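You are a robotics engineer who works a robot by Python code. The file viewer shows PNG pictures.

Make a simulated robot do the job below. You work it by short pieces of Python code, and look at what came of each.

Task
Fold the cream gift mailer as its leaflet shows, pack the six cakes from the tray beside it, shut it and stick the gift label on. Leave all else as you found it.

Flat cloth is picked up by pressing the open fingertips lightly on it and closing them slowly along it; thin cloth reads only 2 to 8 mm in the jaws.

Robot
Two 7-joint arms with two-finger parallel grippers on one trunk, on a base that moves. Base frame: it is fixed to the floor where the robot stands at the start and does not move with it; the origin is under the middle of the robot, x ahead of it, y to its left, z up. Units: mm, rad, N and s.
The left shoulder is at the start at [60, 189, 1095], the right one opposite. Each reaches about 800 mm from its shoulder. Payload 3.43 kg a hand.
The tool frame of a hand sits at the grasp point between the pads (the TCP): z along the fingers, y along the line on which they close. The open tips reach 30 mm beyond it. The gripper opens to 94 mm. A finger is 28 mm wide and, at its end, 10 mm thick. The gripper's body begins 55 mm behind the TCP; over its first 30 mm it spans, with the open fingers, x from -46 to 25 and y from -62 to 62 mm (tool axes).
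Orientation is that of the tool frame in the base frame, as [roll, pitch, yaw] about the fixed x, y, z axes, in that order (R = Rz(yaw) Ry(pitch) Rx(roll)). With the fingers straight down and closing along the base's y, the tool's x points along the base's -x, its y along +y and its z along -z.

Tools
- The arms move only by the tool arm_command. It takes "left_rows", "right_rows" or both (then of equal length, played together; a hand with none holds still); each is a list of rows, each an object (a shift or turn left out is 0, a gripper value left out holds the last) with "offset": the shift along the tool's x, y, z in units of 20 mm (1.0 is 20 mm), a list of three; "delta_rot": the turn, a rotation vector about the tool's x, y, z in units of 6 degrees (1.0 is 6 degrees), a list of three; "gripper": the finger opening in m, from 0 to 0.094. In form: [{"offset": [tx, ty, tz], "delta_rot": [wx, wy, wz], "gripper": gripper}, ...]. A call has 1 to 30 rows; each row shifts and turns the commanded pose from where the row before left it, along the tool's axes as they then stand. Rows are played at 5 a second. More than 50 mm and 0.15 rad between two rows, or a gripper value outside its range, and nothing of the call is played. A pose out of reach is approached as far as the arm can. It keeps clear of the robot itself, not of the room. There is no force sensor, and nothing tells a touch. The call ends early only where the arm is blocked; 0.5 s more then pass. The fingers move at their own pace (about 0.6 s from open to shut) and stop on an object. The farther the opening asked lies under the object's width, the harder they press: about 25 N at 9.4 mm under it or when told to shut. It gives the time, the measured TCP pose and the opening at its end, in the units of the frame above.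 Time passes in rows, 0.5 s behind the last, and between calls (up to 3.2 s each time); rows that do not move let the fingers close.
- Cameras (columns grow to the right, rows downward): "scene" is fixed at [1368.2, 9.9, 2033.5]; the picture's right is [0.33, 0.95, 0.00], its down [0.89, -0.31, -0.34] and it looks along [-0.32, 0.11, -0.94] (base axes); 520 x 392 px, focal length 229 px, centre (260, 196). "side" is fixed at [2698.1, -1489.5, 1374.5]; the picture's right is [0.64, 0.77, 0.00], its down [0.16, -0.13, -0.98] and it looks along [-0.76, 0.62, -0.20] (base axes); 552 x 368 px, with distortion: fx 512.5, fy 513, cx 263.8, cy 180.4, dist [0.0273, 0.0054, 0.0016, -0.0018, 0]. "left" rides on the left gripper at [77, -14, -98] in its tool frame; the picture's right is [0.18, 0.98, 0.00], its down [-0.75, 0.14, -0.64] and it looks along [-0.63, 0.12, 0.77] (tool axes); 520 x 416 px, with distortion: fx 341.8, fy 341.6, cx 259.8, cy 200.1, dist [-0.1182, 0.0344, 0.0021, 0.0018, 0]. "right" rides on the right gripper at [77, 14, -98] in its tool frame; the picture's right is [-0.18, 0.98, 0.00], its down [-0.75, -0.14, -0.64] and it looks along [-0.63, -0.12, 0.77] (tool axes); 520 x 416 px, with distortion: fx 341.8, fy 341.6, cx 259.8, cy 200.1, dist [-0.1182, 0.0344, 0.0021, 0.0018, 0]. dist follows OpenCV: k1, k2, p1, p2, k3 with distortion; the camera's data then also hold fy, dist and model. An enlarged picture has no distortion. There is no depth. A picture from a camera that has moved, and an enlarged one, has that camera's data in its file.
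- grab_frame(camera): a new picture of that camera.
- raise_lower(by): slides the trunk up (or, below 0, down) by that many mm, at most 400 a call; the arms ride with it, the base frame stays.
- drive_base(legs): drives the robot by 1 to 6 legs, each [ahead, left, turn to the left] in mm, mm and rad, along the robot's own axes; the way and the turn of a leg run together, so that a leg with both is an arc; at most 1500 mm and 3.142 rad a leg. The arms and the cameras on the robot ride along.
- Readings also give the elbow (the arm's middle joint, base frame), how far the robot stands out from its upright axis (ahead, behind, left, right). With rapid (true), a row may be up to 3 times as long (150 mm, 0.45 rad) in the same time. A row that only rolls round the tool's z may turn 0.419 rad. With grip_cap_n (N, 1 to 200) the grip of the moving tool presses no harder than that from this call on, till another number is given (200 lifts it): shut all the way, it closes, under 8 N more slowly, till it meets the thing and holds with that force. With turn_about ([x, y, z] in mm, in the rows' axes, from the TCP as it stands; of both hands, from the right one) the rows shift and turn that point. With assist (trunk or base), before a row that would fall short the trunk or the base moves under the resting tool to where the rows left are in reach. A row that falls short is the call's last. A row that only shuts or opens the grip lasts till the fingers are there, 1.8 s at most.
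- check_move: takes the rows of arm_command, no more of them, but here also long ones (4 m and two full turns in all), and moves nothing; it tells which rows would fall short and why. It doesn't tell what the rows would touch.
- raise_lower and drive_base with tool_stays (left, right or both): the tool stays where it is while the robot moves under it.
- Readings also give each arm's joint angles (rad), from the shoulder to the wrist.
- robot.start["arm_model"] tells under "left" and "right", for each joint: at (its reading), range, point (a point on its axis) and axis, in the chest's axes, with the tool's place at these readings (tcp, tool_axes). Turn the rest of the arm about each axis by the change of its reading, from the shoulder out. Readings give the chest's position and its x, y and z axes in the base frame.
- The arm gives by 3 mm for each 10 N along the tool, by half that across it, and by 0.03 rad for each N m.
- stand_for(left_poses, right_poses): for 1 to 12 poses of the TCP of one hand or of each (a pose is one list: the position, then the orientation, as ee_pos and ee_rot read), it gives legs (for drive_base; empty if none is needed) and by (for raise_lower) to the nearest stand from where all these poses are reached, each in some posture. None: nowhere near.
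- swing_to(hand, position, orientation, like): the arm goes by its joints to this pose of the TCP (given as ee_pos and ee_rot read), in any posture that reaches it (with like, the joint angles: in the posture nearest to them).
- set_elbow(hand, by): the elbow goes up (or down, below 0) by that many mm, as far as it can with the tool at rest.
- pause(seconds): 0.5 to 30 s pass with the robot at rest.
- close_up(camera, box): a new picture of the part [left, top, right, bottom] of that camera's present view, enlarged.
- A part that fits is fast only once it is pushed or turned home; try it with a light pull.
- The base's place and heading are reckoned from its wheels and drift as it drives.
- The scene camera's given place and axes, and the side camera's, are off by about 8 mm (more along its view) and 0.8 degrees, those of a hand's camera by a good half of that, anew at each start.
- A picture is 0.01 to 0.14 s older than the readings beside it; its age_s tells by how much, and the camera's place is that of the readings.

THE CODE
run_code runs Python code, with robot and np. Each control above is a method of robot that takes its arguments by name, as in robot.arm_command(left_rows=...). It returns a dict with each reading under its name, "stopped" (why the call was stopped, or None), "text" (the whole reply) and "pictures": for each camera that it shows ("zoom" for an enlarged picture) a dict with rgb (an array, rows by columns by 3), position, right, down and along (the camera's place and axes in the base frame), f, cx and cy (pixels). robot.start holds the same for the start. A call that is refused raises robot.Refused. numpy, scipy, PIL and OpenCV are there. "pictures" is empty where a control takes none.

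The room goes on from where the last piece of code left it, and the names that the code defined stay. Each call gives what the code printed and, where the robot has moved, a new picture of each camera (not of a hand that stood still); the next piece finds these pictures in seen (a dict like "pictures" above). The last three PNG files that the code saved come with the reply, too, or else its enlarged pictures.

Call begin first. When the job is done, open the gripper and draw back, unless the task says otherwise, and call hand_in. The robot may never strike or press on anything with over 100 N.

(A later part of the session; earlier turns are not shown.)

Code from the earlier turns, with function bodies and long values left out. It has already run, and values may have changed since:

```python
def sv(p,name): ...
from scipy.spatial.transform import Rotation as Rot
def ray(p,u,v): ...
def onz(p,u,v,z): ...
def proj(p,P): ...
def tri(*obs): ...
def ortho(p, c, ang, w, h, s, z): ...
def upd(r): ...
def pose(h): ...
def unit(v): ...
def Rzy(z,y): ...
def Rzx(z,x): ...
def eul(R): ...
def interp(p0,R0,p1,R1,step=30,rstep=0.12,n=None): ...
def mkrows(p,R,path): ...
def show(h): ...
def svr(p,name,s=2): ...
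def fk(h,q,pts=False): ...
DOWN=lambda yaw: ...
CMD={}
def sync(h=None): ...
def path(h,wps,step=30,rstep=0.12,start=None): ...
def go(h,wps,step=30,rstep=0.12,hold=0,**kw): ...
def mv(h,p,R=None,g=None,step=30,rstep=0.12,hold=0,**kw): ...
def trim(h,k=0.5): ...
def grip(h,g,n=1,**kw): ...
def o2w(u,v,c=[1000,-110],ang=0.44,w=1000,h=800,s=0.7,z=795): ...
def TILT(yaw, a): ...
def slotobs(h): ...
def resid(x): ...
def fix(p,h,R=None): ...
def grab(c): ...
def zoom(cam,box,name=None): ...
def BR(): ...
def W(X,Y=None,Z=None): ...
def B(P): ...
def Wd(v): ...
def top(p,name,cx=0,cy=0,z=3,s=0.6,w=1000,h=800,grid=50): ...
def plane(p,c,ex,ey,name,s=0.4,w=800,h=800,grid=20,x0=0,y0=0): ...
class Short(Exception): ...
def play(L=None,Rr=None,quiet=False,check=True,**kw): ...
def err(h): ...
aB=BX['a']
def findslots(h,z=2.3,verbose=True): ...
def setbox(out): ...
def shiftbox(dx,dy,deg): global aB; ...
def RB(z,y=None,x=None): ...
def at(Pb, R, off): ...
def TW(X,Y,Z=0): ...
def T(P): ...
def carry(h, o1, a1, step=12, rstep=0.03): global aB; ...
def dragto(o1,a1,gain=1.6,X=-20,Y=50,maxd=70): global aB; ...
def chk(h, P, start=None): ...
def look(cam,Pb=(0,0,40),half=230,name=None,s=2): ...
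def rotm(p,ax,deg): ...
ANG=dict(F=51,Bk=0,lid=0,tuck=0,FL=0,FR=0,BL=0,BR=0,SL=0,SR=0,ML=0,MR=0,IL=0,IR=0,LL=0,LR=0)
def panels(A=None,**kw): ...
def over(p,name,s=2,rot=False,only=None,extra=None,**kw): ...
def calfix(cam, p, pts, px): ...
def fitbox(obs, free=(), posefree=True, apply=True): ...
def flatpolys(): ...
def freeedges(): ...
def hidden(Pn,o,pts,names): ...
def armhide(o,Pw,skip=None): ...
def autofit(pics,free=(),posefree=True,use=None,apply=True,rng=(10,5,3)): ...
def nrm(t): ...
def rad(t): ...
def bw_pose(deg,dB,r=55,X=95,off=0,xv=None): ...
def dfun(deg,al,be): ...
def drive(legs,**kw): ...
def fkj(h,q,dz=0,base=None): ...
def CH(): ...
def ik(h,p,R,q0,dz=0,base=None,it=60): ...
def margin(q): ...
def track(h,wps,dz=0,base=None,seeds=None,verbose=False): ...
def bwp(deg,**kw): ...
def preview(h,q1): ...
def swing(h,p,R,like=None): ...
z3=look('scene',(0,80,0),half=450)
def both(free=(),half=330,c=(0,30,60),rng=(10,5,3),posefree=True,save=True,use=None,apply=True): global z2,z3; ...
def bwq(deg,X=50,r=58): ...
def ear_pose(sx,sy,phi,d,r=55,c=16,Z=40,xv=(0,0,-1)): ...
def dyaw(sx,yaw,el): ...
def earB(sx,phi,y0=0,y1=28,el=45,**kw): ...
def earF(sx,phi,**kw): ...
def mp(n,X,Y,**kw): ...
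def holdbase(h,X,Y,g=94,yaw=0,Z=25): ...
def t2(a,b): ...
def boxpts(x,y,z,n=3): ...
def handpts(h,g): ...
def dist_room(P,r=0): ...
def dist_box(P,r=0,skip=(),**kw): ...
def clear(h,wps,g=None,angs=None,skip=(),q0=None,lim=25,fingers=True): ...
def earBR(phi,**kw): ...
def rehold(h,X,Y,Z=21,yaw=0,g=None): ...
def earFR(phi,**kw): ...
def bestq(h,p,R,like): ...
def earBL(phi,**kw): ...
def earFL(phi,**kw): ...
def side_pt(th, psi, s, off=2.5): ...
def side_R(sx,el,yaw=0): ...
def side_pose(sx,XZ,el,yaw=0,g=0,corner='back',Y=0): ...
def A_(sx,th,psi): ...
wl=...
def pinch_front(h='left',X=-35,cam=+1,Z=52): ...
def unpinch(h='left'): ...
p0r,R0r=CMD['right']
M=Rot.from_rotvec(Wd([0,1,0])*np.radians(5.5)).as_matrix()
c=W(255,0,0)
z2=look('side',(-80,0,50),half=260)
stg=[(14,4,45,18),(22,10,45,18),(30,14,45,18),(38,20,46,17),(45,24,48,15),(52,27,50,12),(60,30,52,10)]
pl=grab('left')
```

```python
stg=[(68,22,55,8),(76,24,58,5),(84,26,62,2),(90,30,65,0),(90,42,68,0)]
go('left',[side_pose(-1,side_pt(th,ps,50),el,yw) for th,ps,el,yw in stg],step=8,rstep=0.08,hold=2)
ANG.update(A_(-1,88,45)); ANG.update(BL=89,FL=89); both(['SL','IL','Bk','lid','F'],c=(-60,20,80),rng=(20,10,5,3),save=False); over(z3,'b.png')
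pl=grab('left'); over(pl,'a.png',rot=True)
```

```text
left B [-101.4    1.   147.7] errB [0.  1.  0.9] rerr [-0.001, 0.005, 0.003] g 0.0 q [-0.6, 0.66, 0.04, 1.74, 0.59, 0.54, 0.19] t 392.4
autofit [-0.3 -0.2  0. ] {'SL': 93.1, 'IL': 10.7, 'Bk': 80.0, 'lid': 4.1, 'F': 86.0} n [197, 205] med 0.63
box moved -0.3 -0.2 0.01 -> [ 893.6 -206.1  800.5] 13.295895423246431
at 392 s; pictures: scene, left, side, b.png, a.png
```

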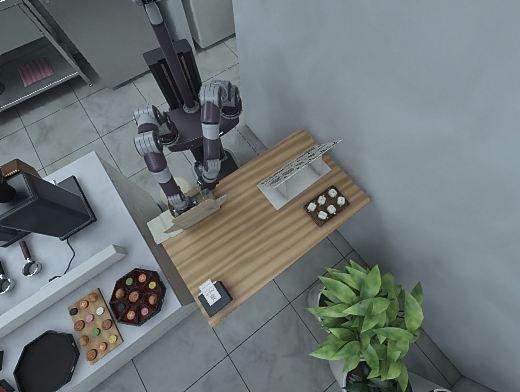

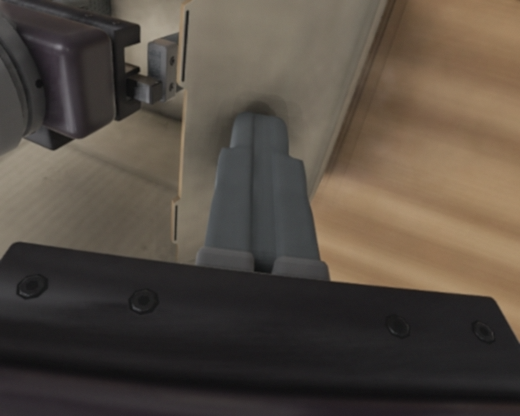

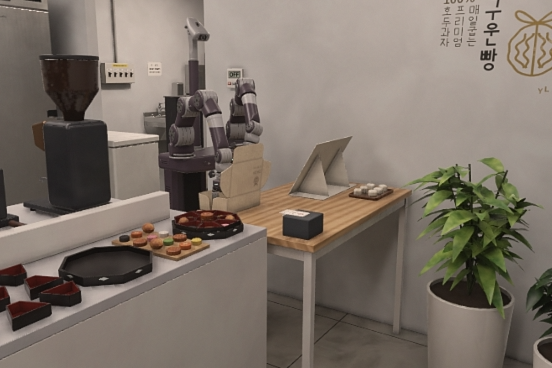

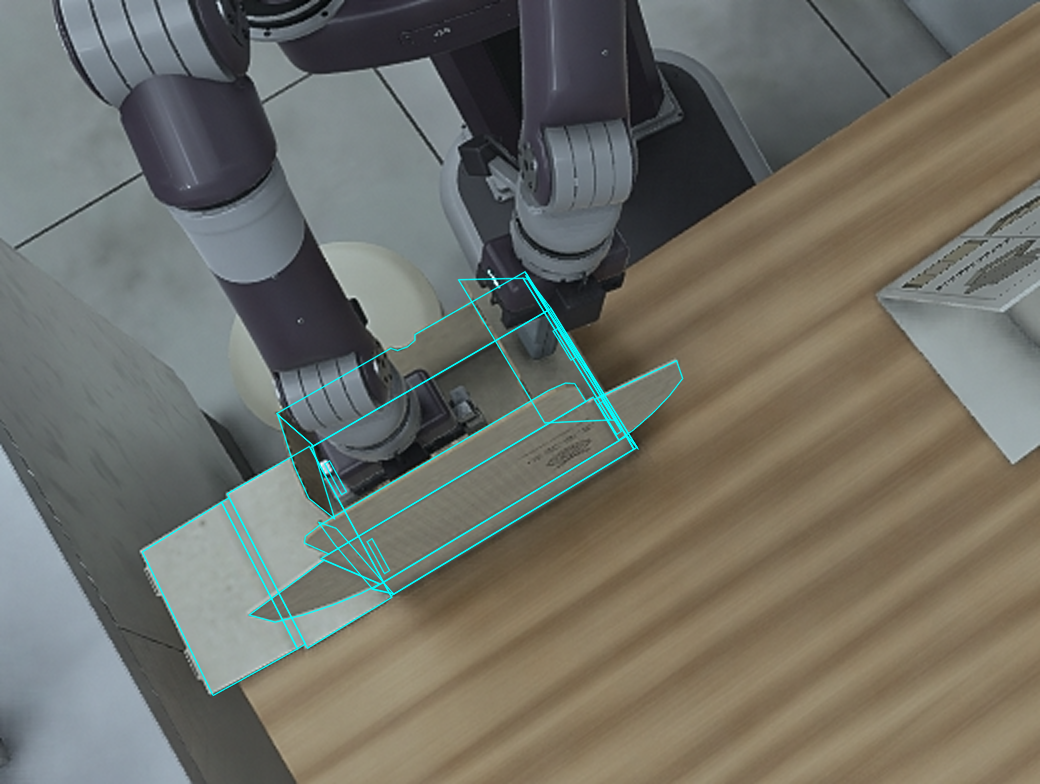

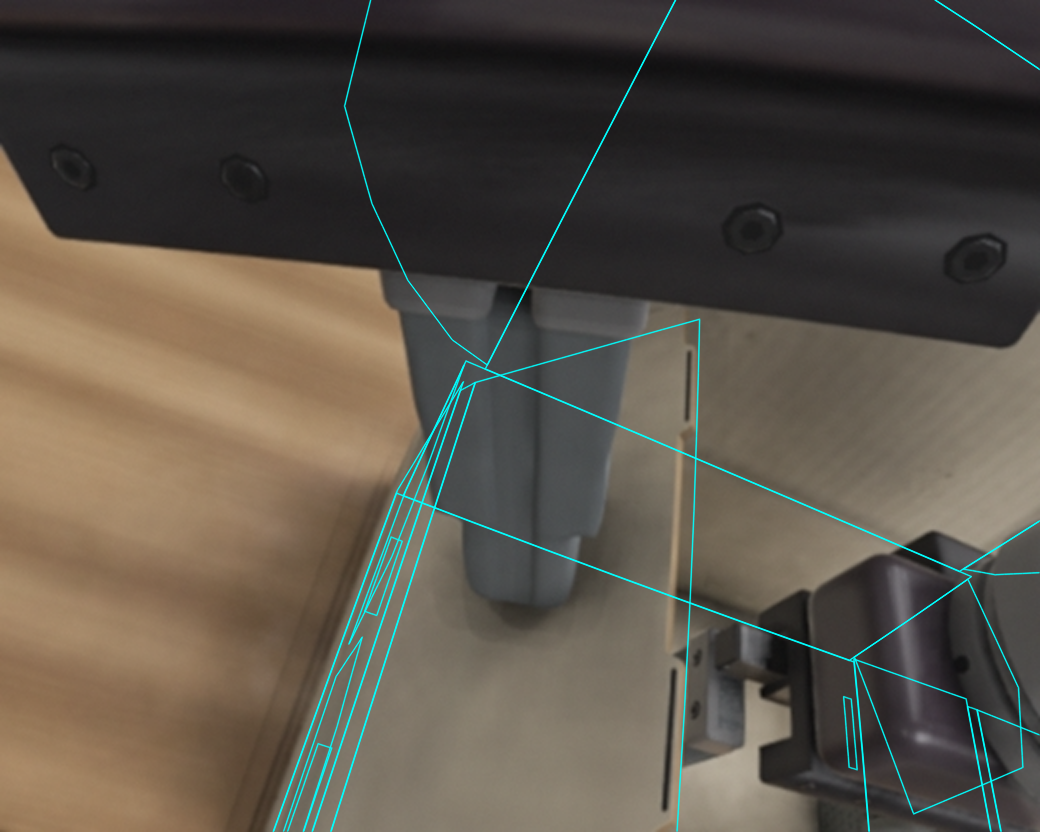

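```python
ANG.update(Bk=84,lid=0)
go('left',[side_pose(-1,side_pt(90,42,52),72,0,g=20),side_pose(-1,side_pt(90,44,53),75,0,g=40),side_pose(-1,side_pt(90,48,54),75,0,g=58)],step=8,hold=2,quiet=True)
go('left',[side_pose(-1,side_pt(90,ps,56),75,0,g=58) for ps in(55,65,75)]+[side_pose(-1,side_pt(90,ps,47),75,0,g=58,corner='pad') for ps in(83,92)],step=6,hold=2)
ANG.update(A_(-1,90,92))
pl=grab('left'); over(pl,'a.png',rot=True)
z3=look('scene',(-60,20,60),half=260); over(z3,'b.png')
pr=grab('right'); svr(pr,'c.png')
```

```text
left B [-99.2   0.9 104.7] errB [0.4 0.9 0.5] rerr [-0.0, 0.0, 0.002] g 57.6 q [-0.64, 0.77, 0.04, 1.66, 0.4, 0.52, 0.39] t 396.0
at 396 s; pictures: scene, left, side, a.png, b.png, c.png
```

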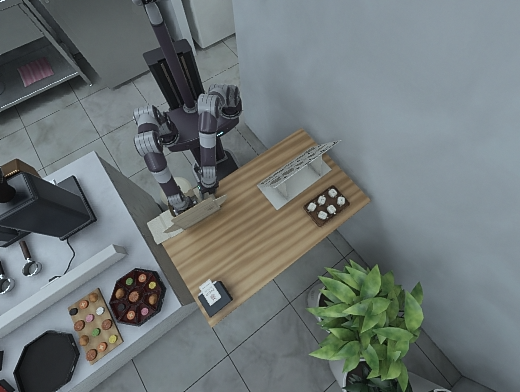

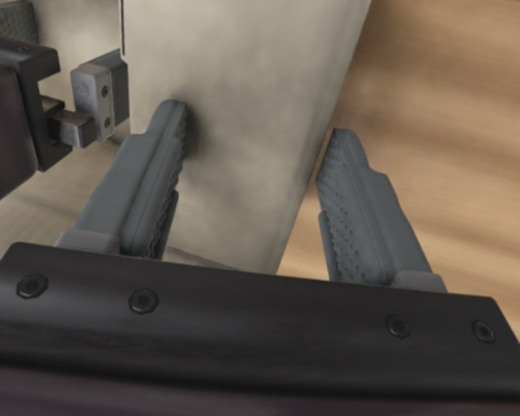

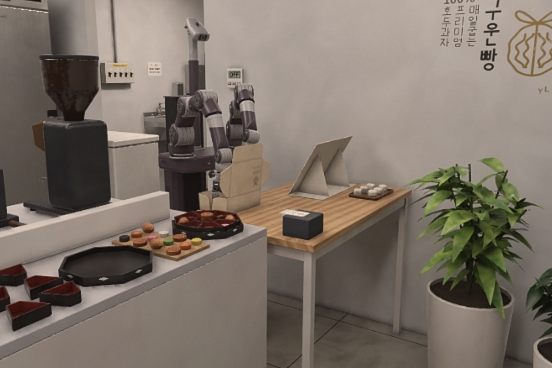

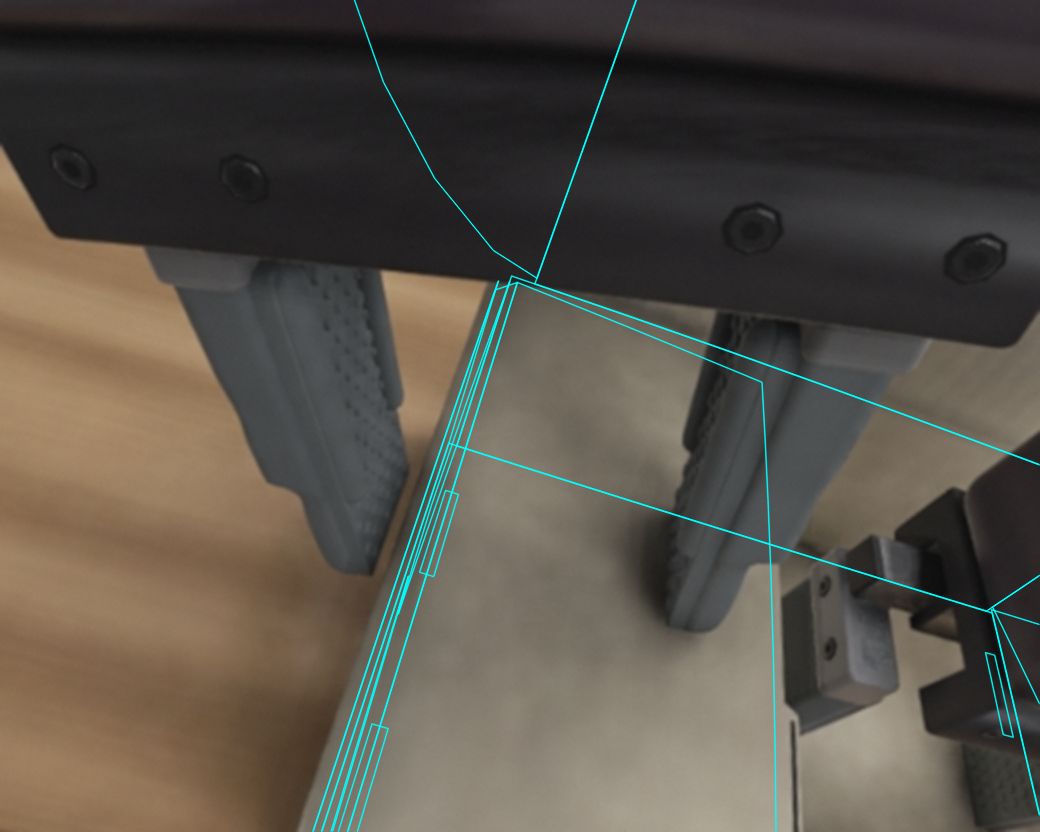

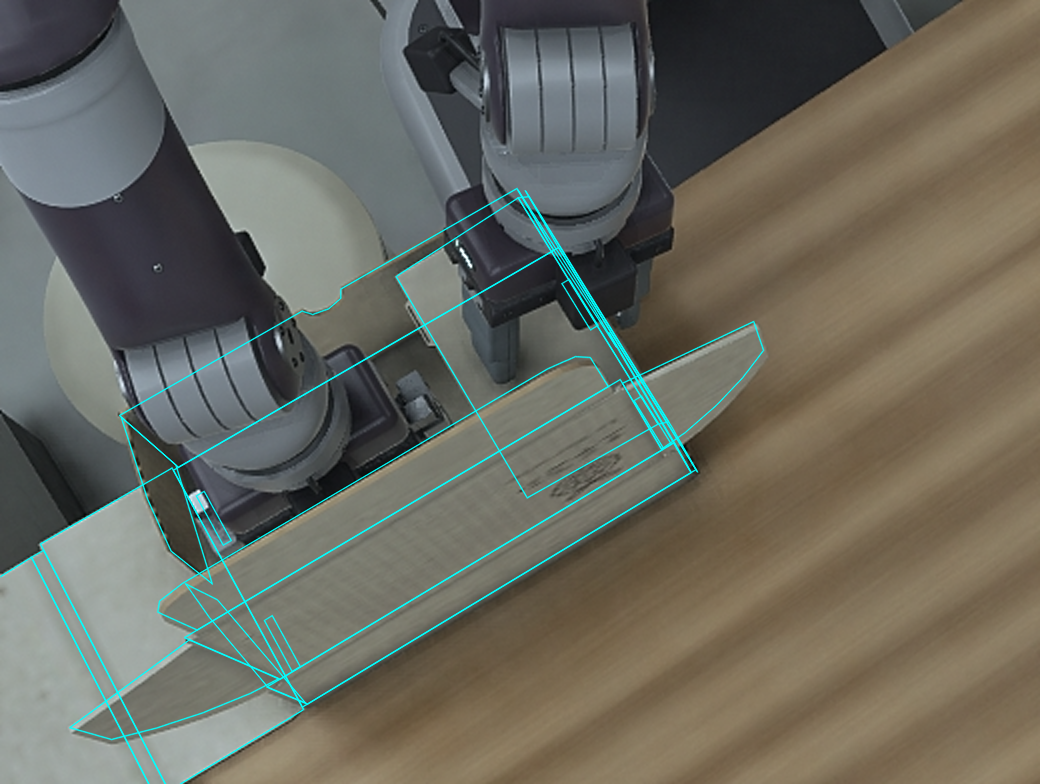

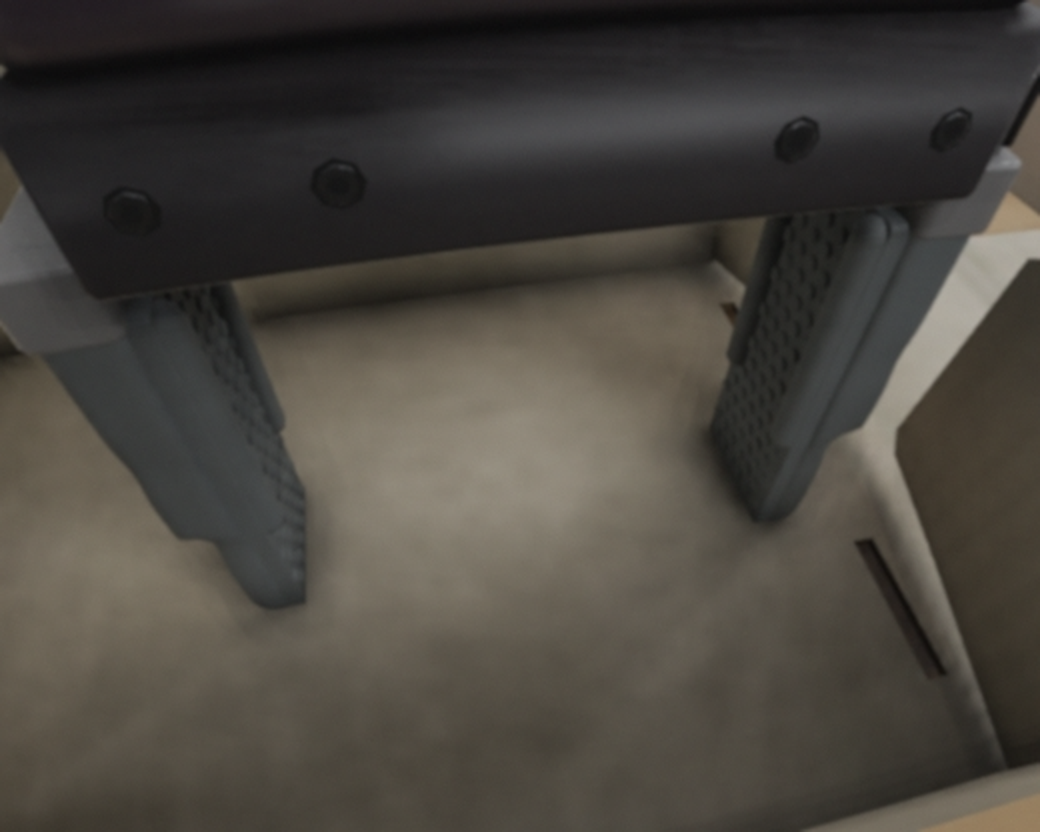

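```python
def roll_pose(sx,Zo,el,g,Xo=121,Y=0):
    R=side_R(sx,el); k=np.sign(R[:,1]@Wd([-sx,0,0.3]))
    return at([sx*Xo,Y,Zo],R,[0,-k*g/2,30]),R,g
go('left',[roll_pose(-1,z,el,58,120.5) for z,el in[(60,77),(52,80),(45,83),(38,86),(32,88),(28,90)]],step=6,rstep=0.06,hold=2)
ANG.update(A_(-1,90,138))
pl=grab('left'); over(pl,'a.png',rot=True)
z3=look('scene',(-60,20,60),half=260); over(z3,'b.png')
```

```text
left B [-91.    1.8  58.5] errB [0.5 1.8 0.5] rerr [0.003, -0.001, 0.004] g 57.6 q [-0.74, 0.97, 0.0, 1.45, 0.0, 0.71, 0.82] t 398.7
at 399 s; pictures: scene, left, side, a.png, b.png
```

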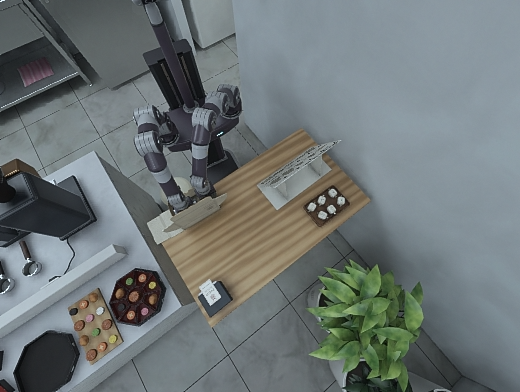

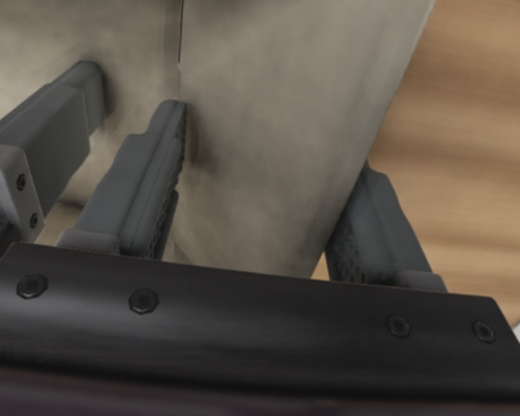

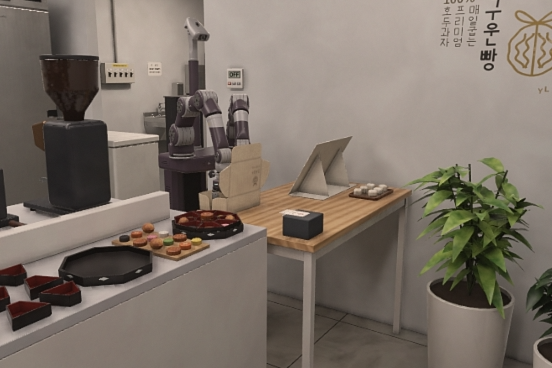

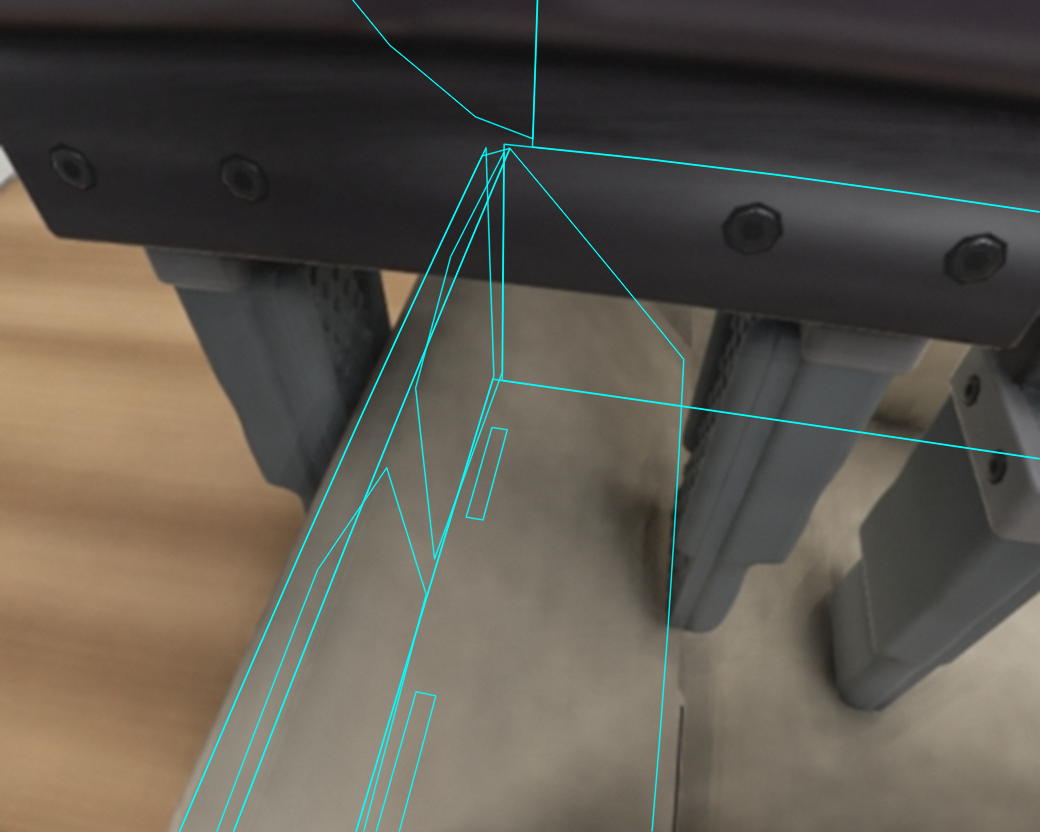

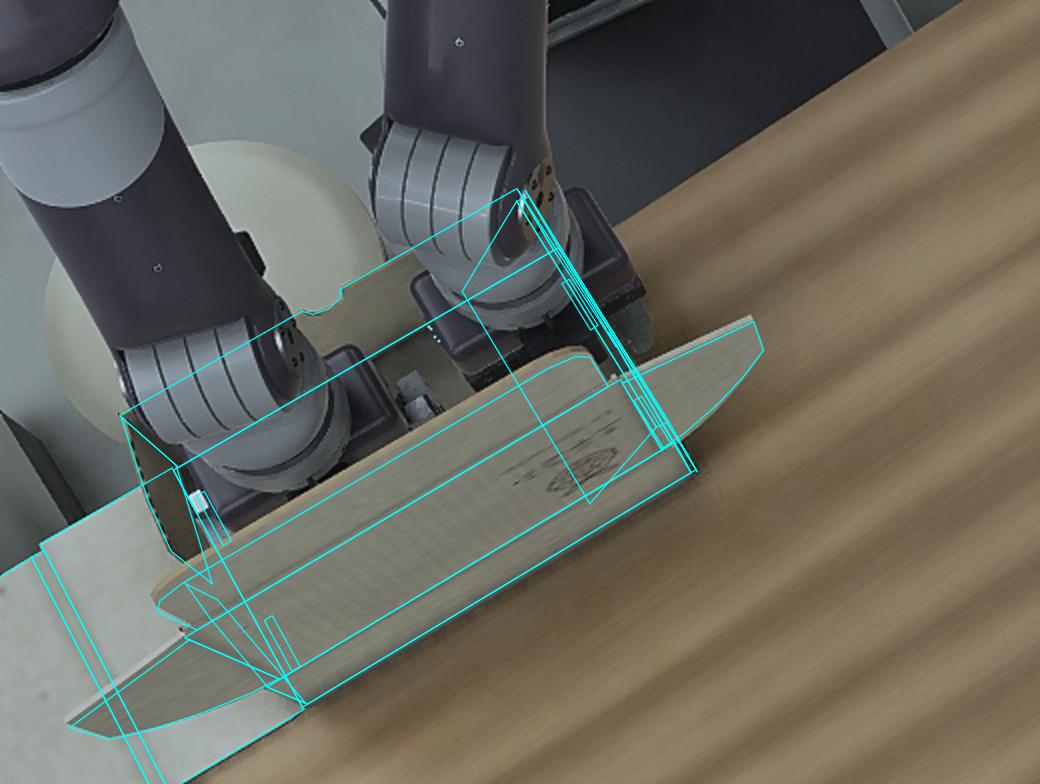

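```python
for g,z in[(52,27),(46,25),(40,22),(34,20),(28,18)]:
    p,R,_=roll_pose(-1,z,90,g,120.5); play(L=[(p,R,g)]*2,quiet=True,grip_cap_n=40)
err('left')
pl=zoom('left',[130,30,390,238]); over(pl,'a.png',rot=True,**A_(-1,90,167))
for g,z in[(23,18),(18,18)]:
    p,R,_=roll_pose(-1,z,90,g,120.5); play(L=[(p,R,g)]*2,quiet=True)
err('left')
pl=zoom('left',[130,30,390,238]); over(pl,'b.png',rot=True,**A_(-1,90,176))
```

```text
left B [-105.3   -0.1   48.9] errB [ 1.2 -0.1  0.9] rerr [0.003, -0.008, 0.002] g 30.0 q [-0.71, 0.96, 0.03, 1.5, 0.0, 0.65, 0.79] t 402.3
left B [-108.5    0.4   50.6] errB [3.  0.4 2.6] rerr [-0.0, -0.026, -0.0] g 23.9 q [-0.7, 0.94, 0.04, 1.52, 0.03, 0.63, 0.76] t 403.3
at 403 s; pictures: scene, left, side, a.png, b.png
```

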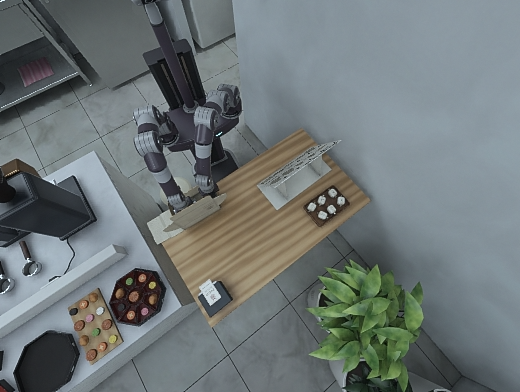

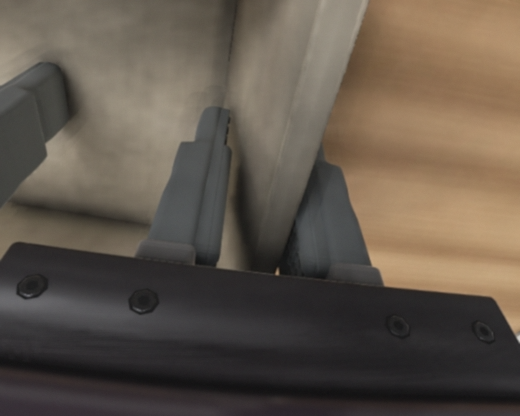

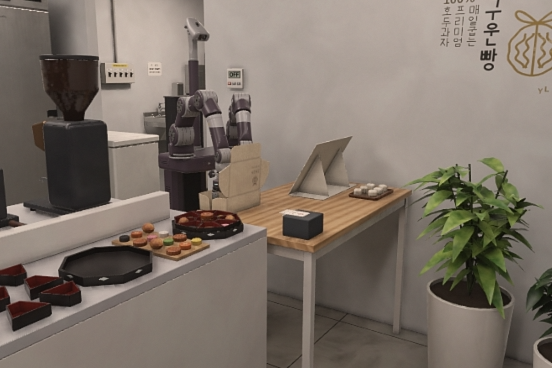

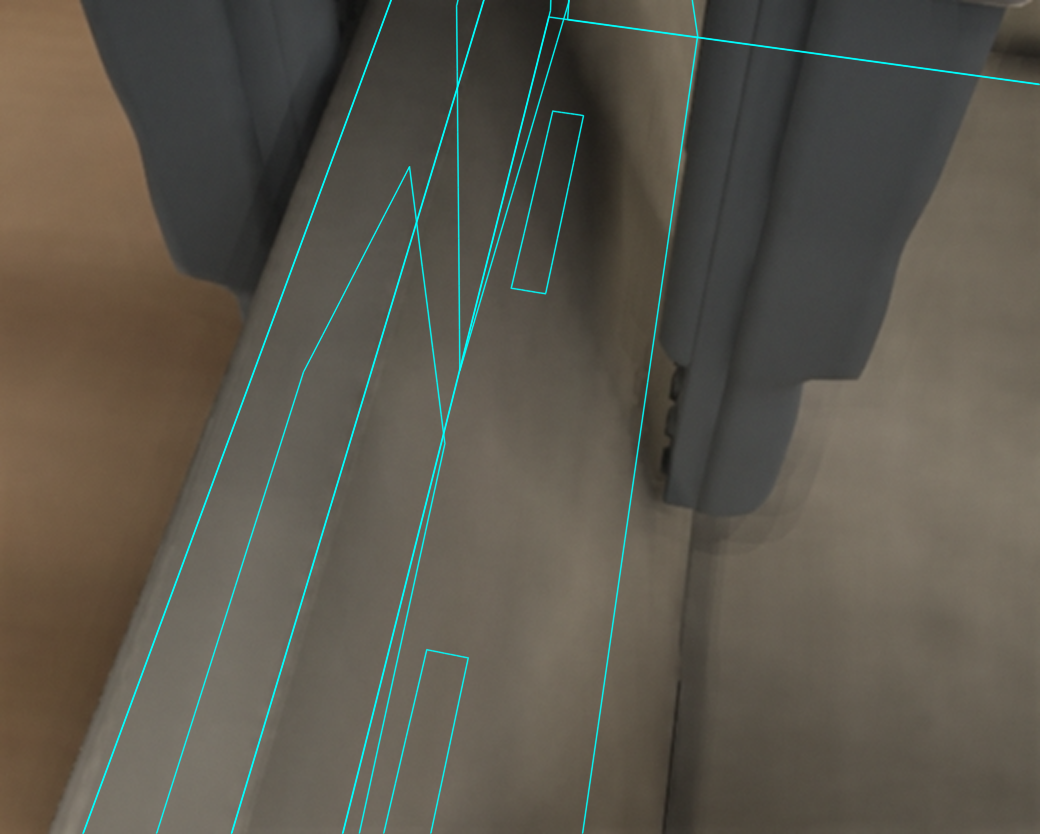

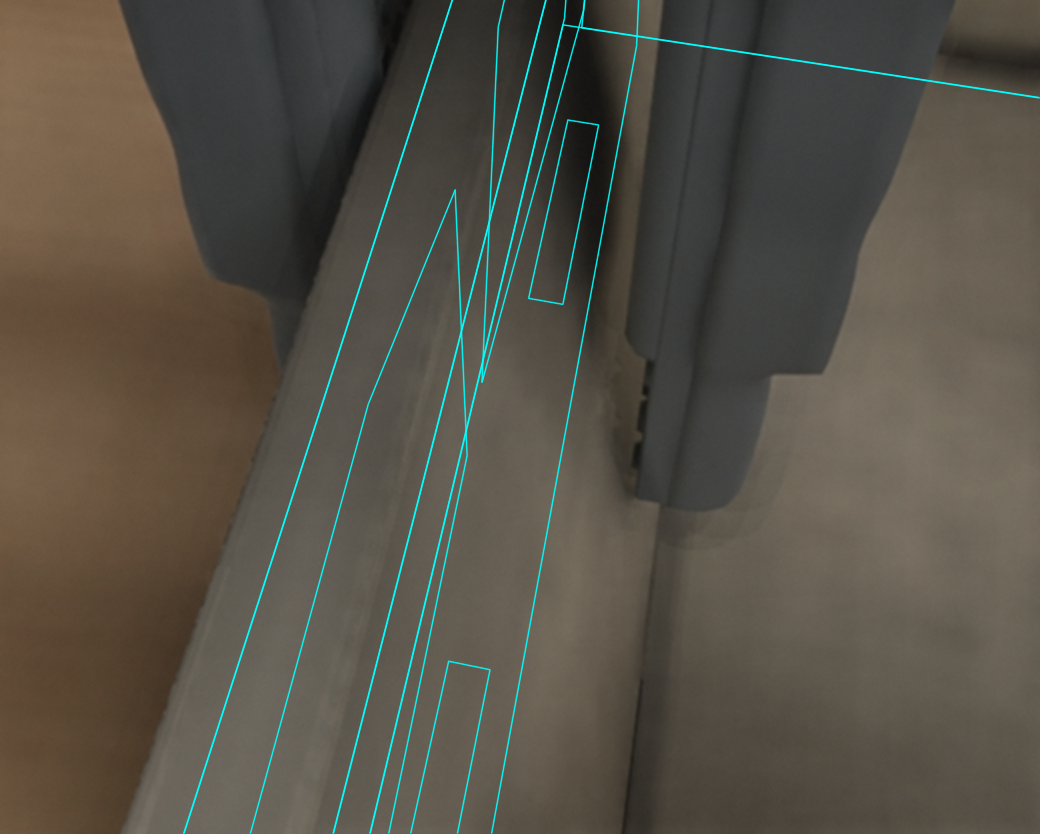

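```python
for g,z,Xc in[(18,22,111),(14,24,112.5),(10,24,113)]:
    R=side_R(-1,90); play(L=[(at([-Xc,0,z],R,[0,0,30]),R,g)]*3)
pl=zoom('left',[130,30,390,238]); over(pl,'b.png',rot=True,**A_(-1,90,180))
```

```text
left B [-109.7   -1.1   51. ] errB [ 1.3 -1.1 -1. ] rerr [-0.001, -0.016, 0.002] g 21.9 q [-0.7, 0.94, 0.03, 1.52, 0.02, 0.64, 0.77] t 404.0
left B [-110.4    0.4   52.6] errB [ 2.1  0.4 -1.4] rerr [0.002, -0.013, 0.001] g 17.7 q [-0.7, 0.93, 0.04, 1.53, 0.01, 0.64, 0.77] t 404.7
left B [-111.7    1.3   52.9] errB [ 1.3  1.3 -1.1] rerr [0.0, -0.013, 0.001] g 15.6 q [-0.7, 0.93, 0.04, 1.53, 0.02, 0.64, 0.77] t 405.7
at 406 s; pictures: scene, left, side, b.png
```

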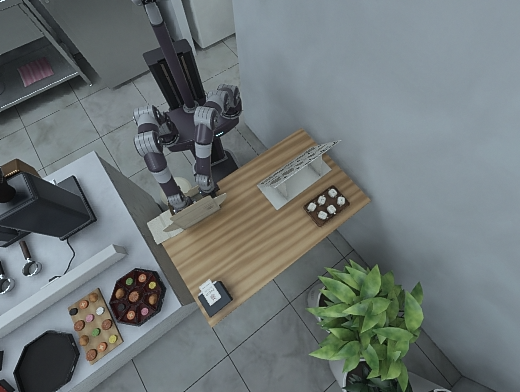

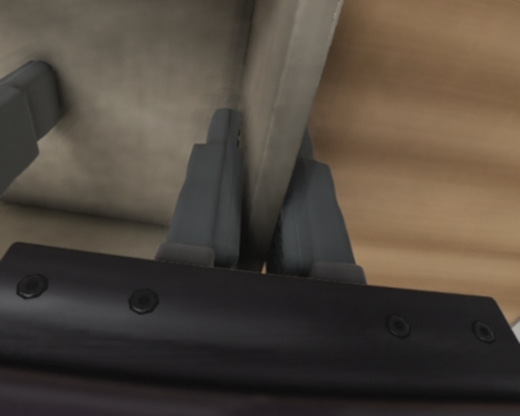

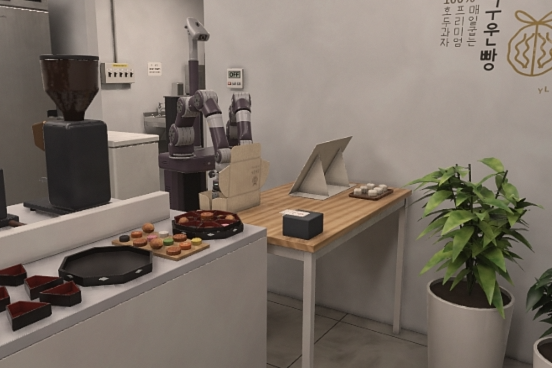

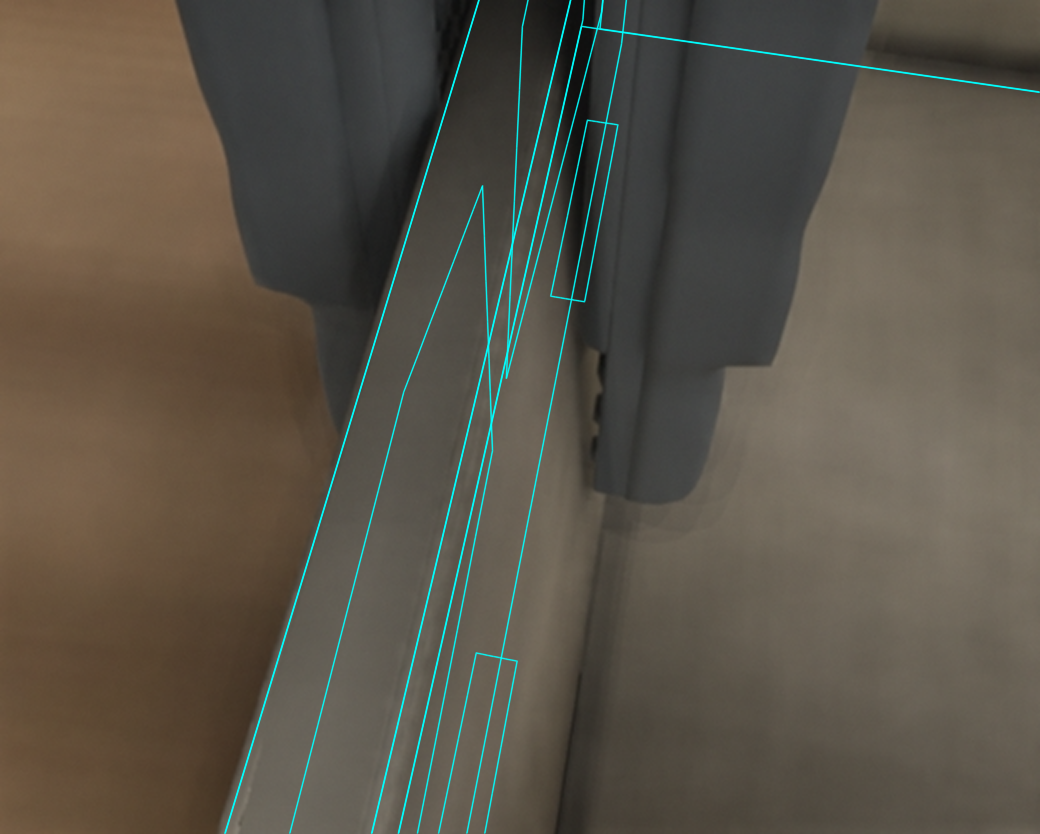

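```python
for g,z,Xc in[(5,24,113.5),(0,23,113.5)]:
    R=side_R(-1,90); play(L=[(at([-Xc,0,z],R,[0,0,30]),R,g)]*4)
pl=zoom('left',[130,30,390,238]); over(pl,'b.png',rot=True,**A_(-1,90,180))
pl=zoom('left',[190,0,310,96]); svr(pl,'a.png')
```

```text
left B [-112.3   -0.6   52.9] errB [ 1.2 -0.6 -1.1] rerr [0.0, -0.013, 0.001] g 14.0 q [-0.7, 0.93, 0.04, 1.53, 0.02, 0.64, 0.77] t 406.8
left B [-112.6   -0.6   53. ] errB [ 0.9 -0.6  0. ] rerr [0.0, -0.008, 0.001] g 13.1 q [-0.7, 0.93, 0.04, 1.53, 0.01, 0.64, 0.78] t 407.7
at 408 s; pictures: scene, side, b.png, a.png
```

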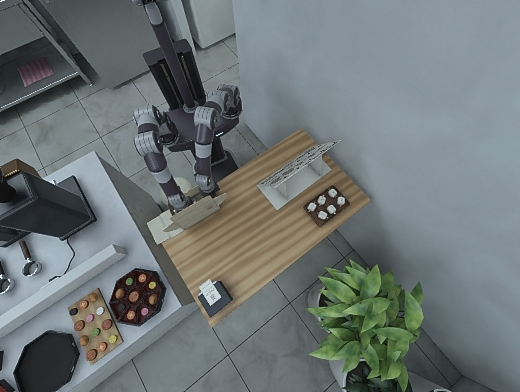

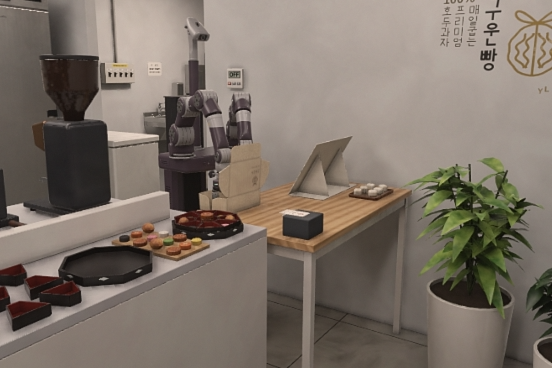

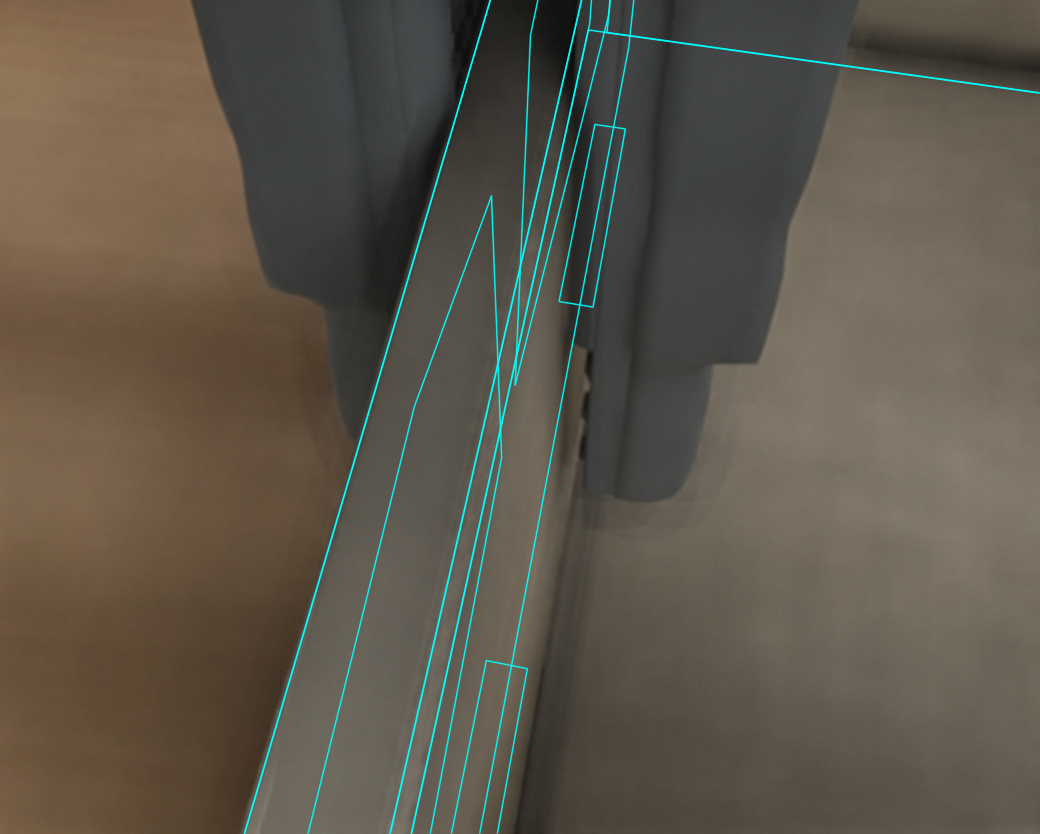

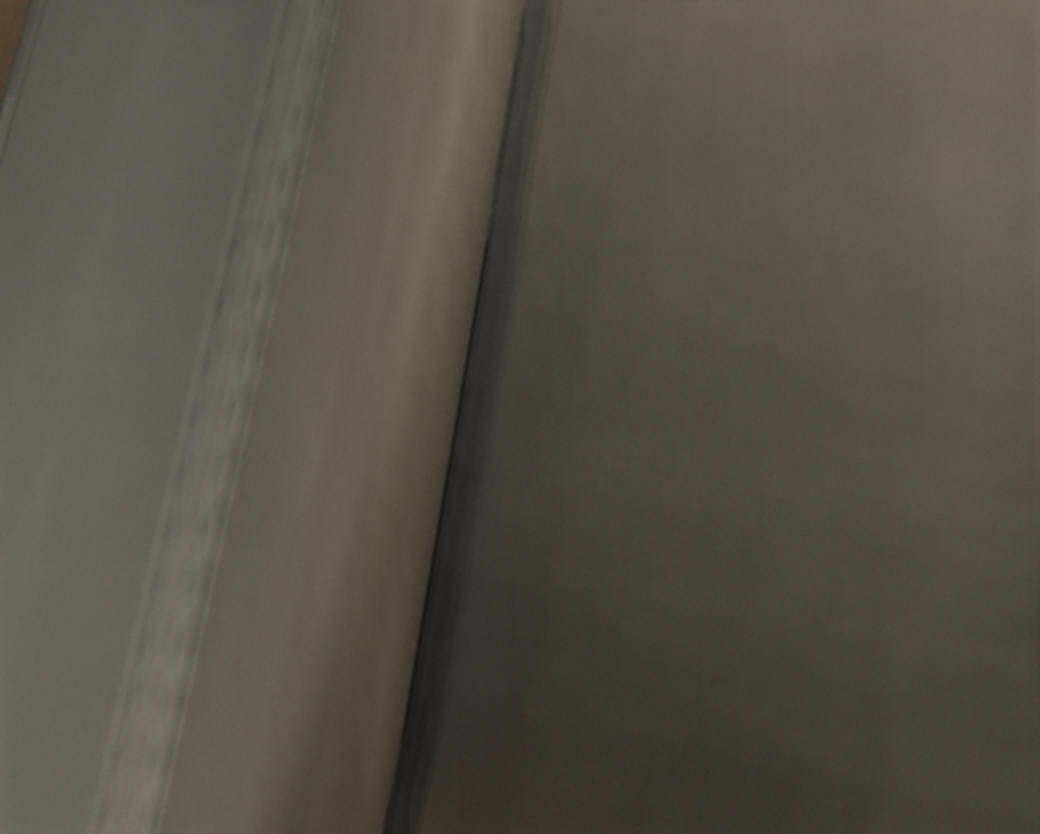

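```python
R=side_R(-1,90)
play(L=[(at([-113.5,0,z],R,[0,0,30]),R,0) for z in(21.5,20,19.5,19.5)])
play(L=[(at([-113.0,0,21],R,[0,0,30]),R,22)]*3)
pl=zoom('left',[130,30,390,238]); over(pl,'b.png',rot=True,**A_(-1,90,180))
pl=zoom('left',[190,0,310,96]); svr(pl,'a.png')
```

```text
left B [-112.8   -0.6   52.9] errB [ 0.7 -0.6  3.4] rerr [0.001, -0.003, -0.0] g 13.2 q [-0.7, 0.94, 0.04, 1.52, 0.0, 0.65, 0.78] t 408.6
left B [-114.1    0.1   49. ] errB [-1.1  0.1 -2. ] rerr [-0.004, 0.004, -0.0] g 22.1 q [-0.7, 0.94, 0.04, 1.52, 0.0, 0.65, 0.78] t 409.3
at 409 s; pictures: scene, left, side, b.png, a.png
```

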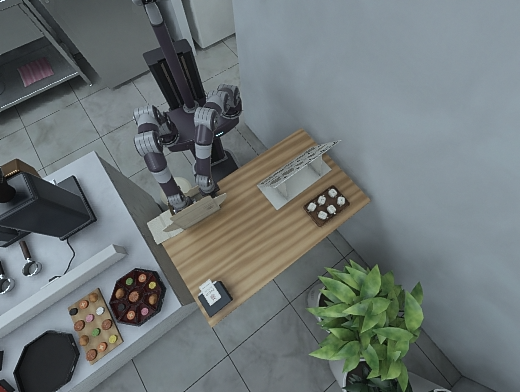

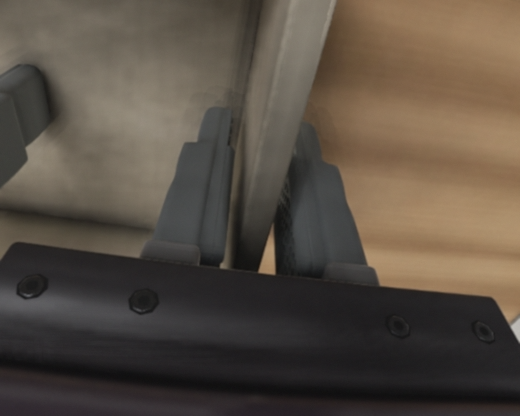

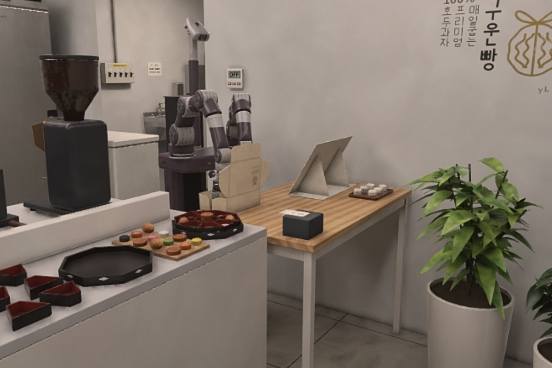

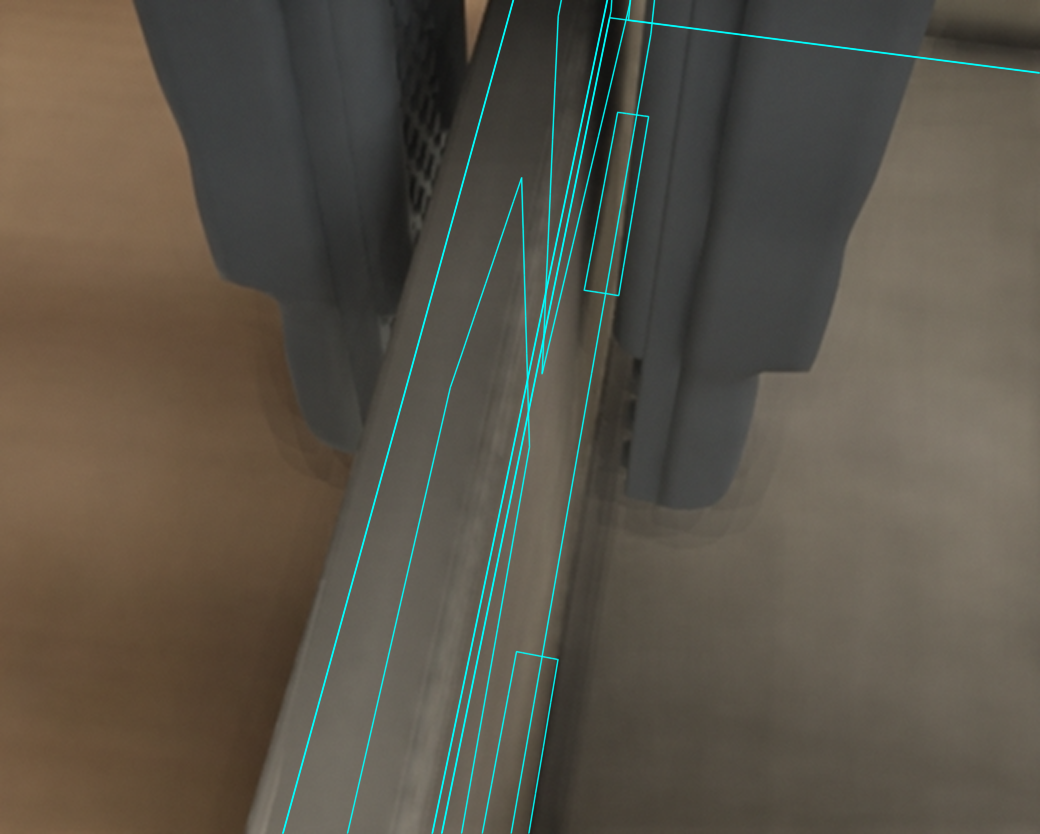

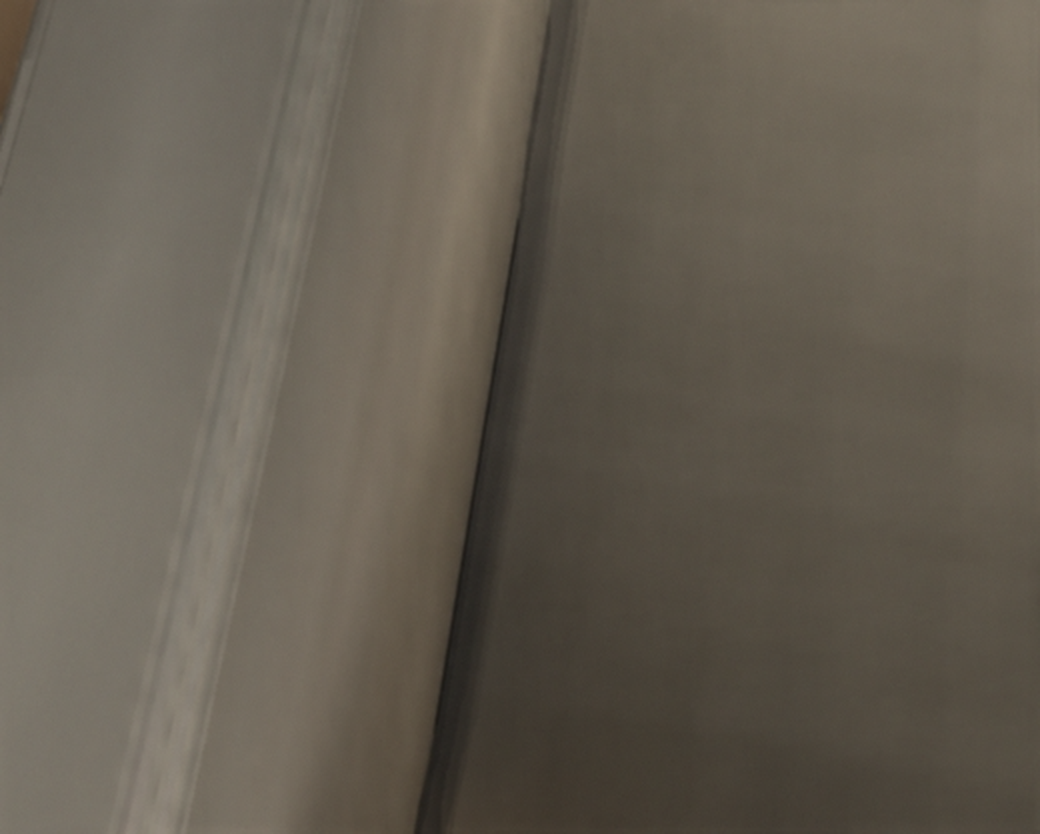

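```python
play(L=[(CMD['left'][0],R,32)]*3+[(CMD['left'][0],R,46)]*3)
pl=zoom('left',[130,30,390,238]); over(pl,'a.png',rot=True,**A_(-1,90,180))
mv('left',at([-113,0,100],R,[0,0,30]),step=20,hold=2)
ANG.update(A_(-1,90,180)); ANG.update(BL=90,FL=90)
pl=zoom('left',[130,0,390,208]); over(pl,'b.png',rot=True)
z3=look('scene',(-60,20,60),half=260); over(z3,'c.png')
```

```text
left B [-113.8   -0.1   49.4] errB [-0.8 -0.1 -1.6] rerr [-0.003, 0.004, -0.0] g 46.2 q [-0.7, 0.94, 0.04, 1.52, 0.0, 0.65, 0.78] t 411.3
left B [-113.2   -0.2  129.7] errB [-0.2 -0.2 -0.3] rerr [-0.003, 0.002, -0.0] g 46.2 q [-0.7, 0.79, -0.01, 1.55, 0.0, 0.82, 0.78] t 412.6
at 413 s; pictures: scene, left, side, a.png, b.png, c.png
```

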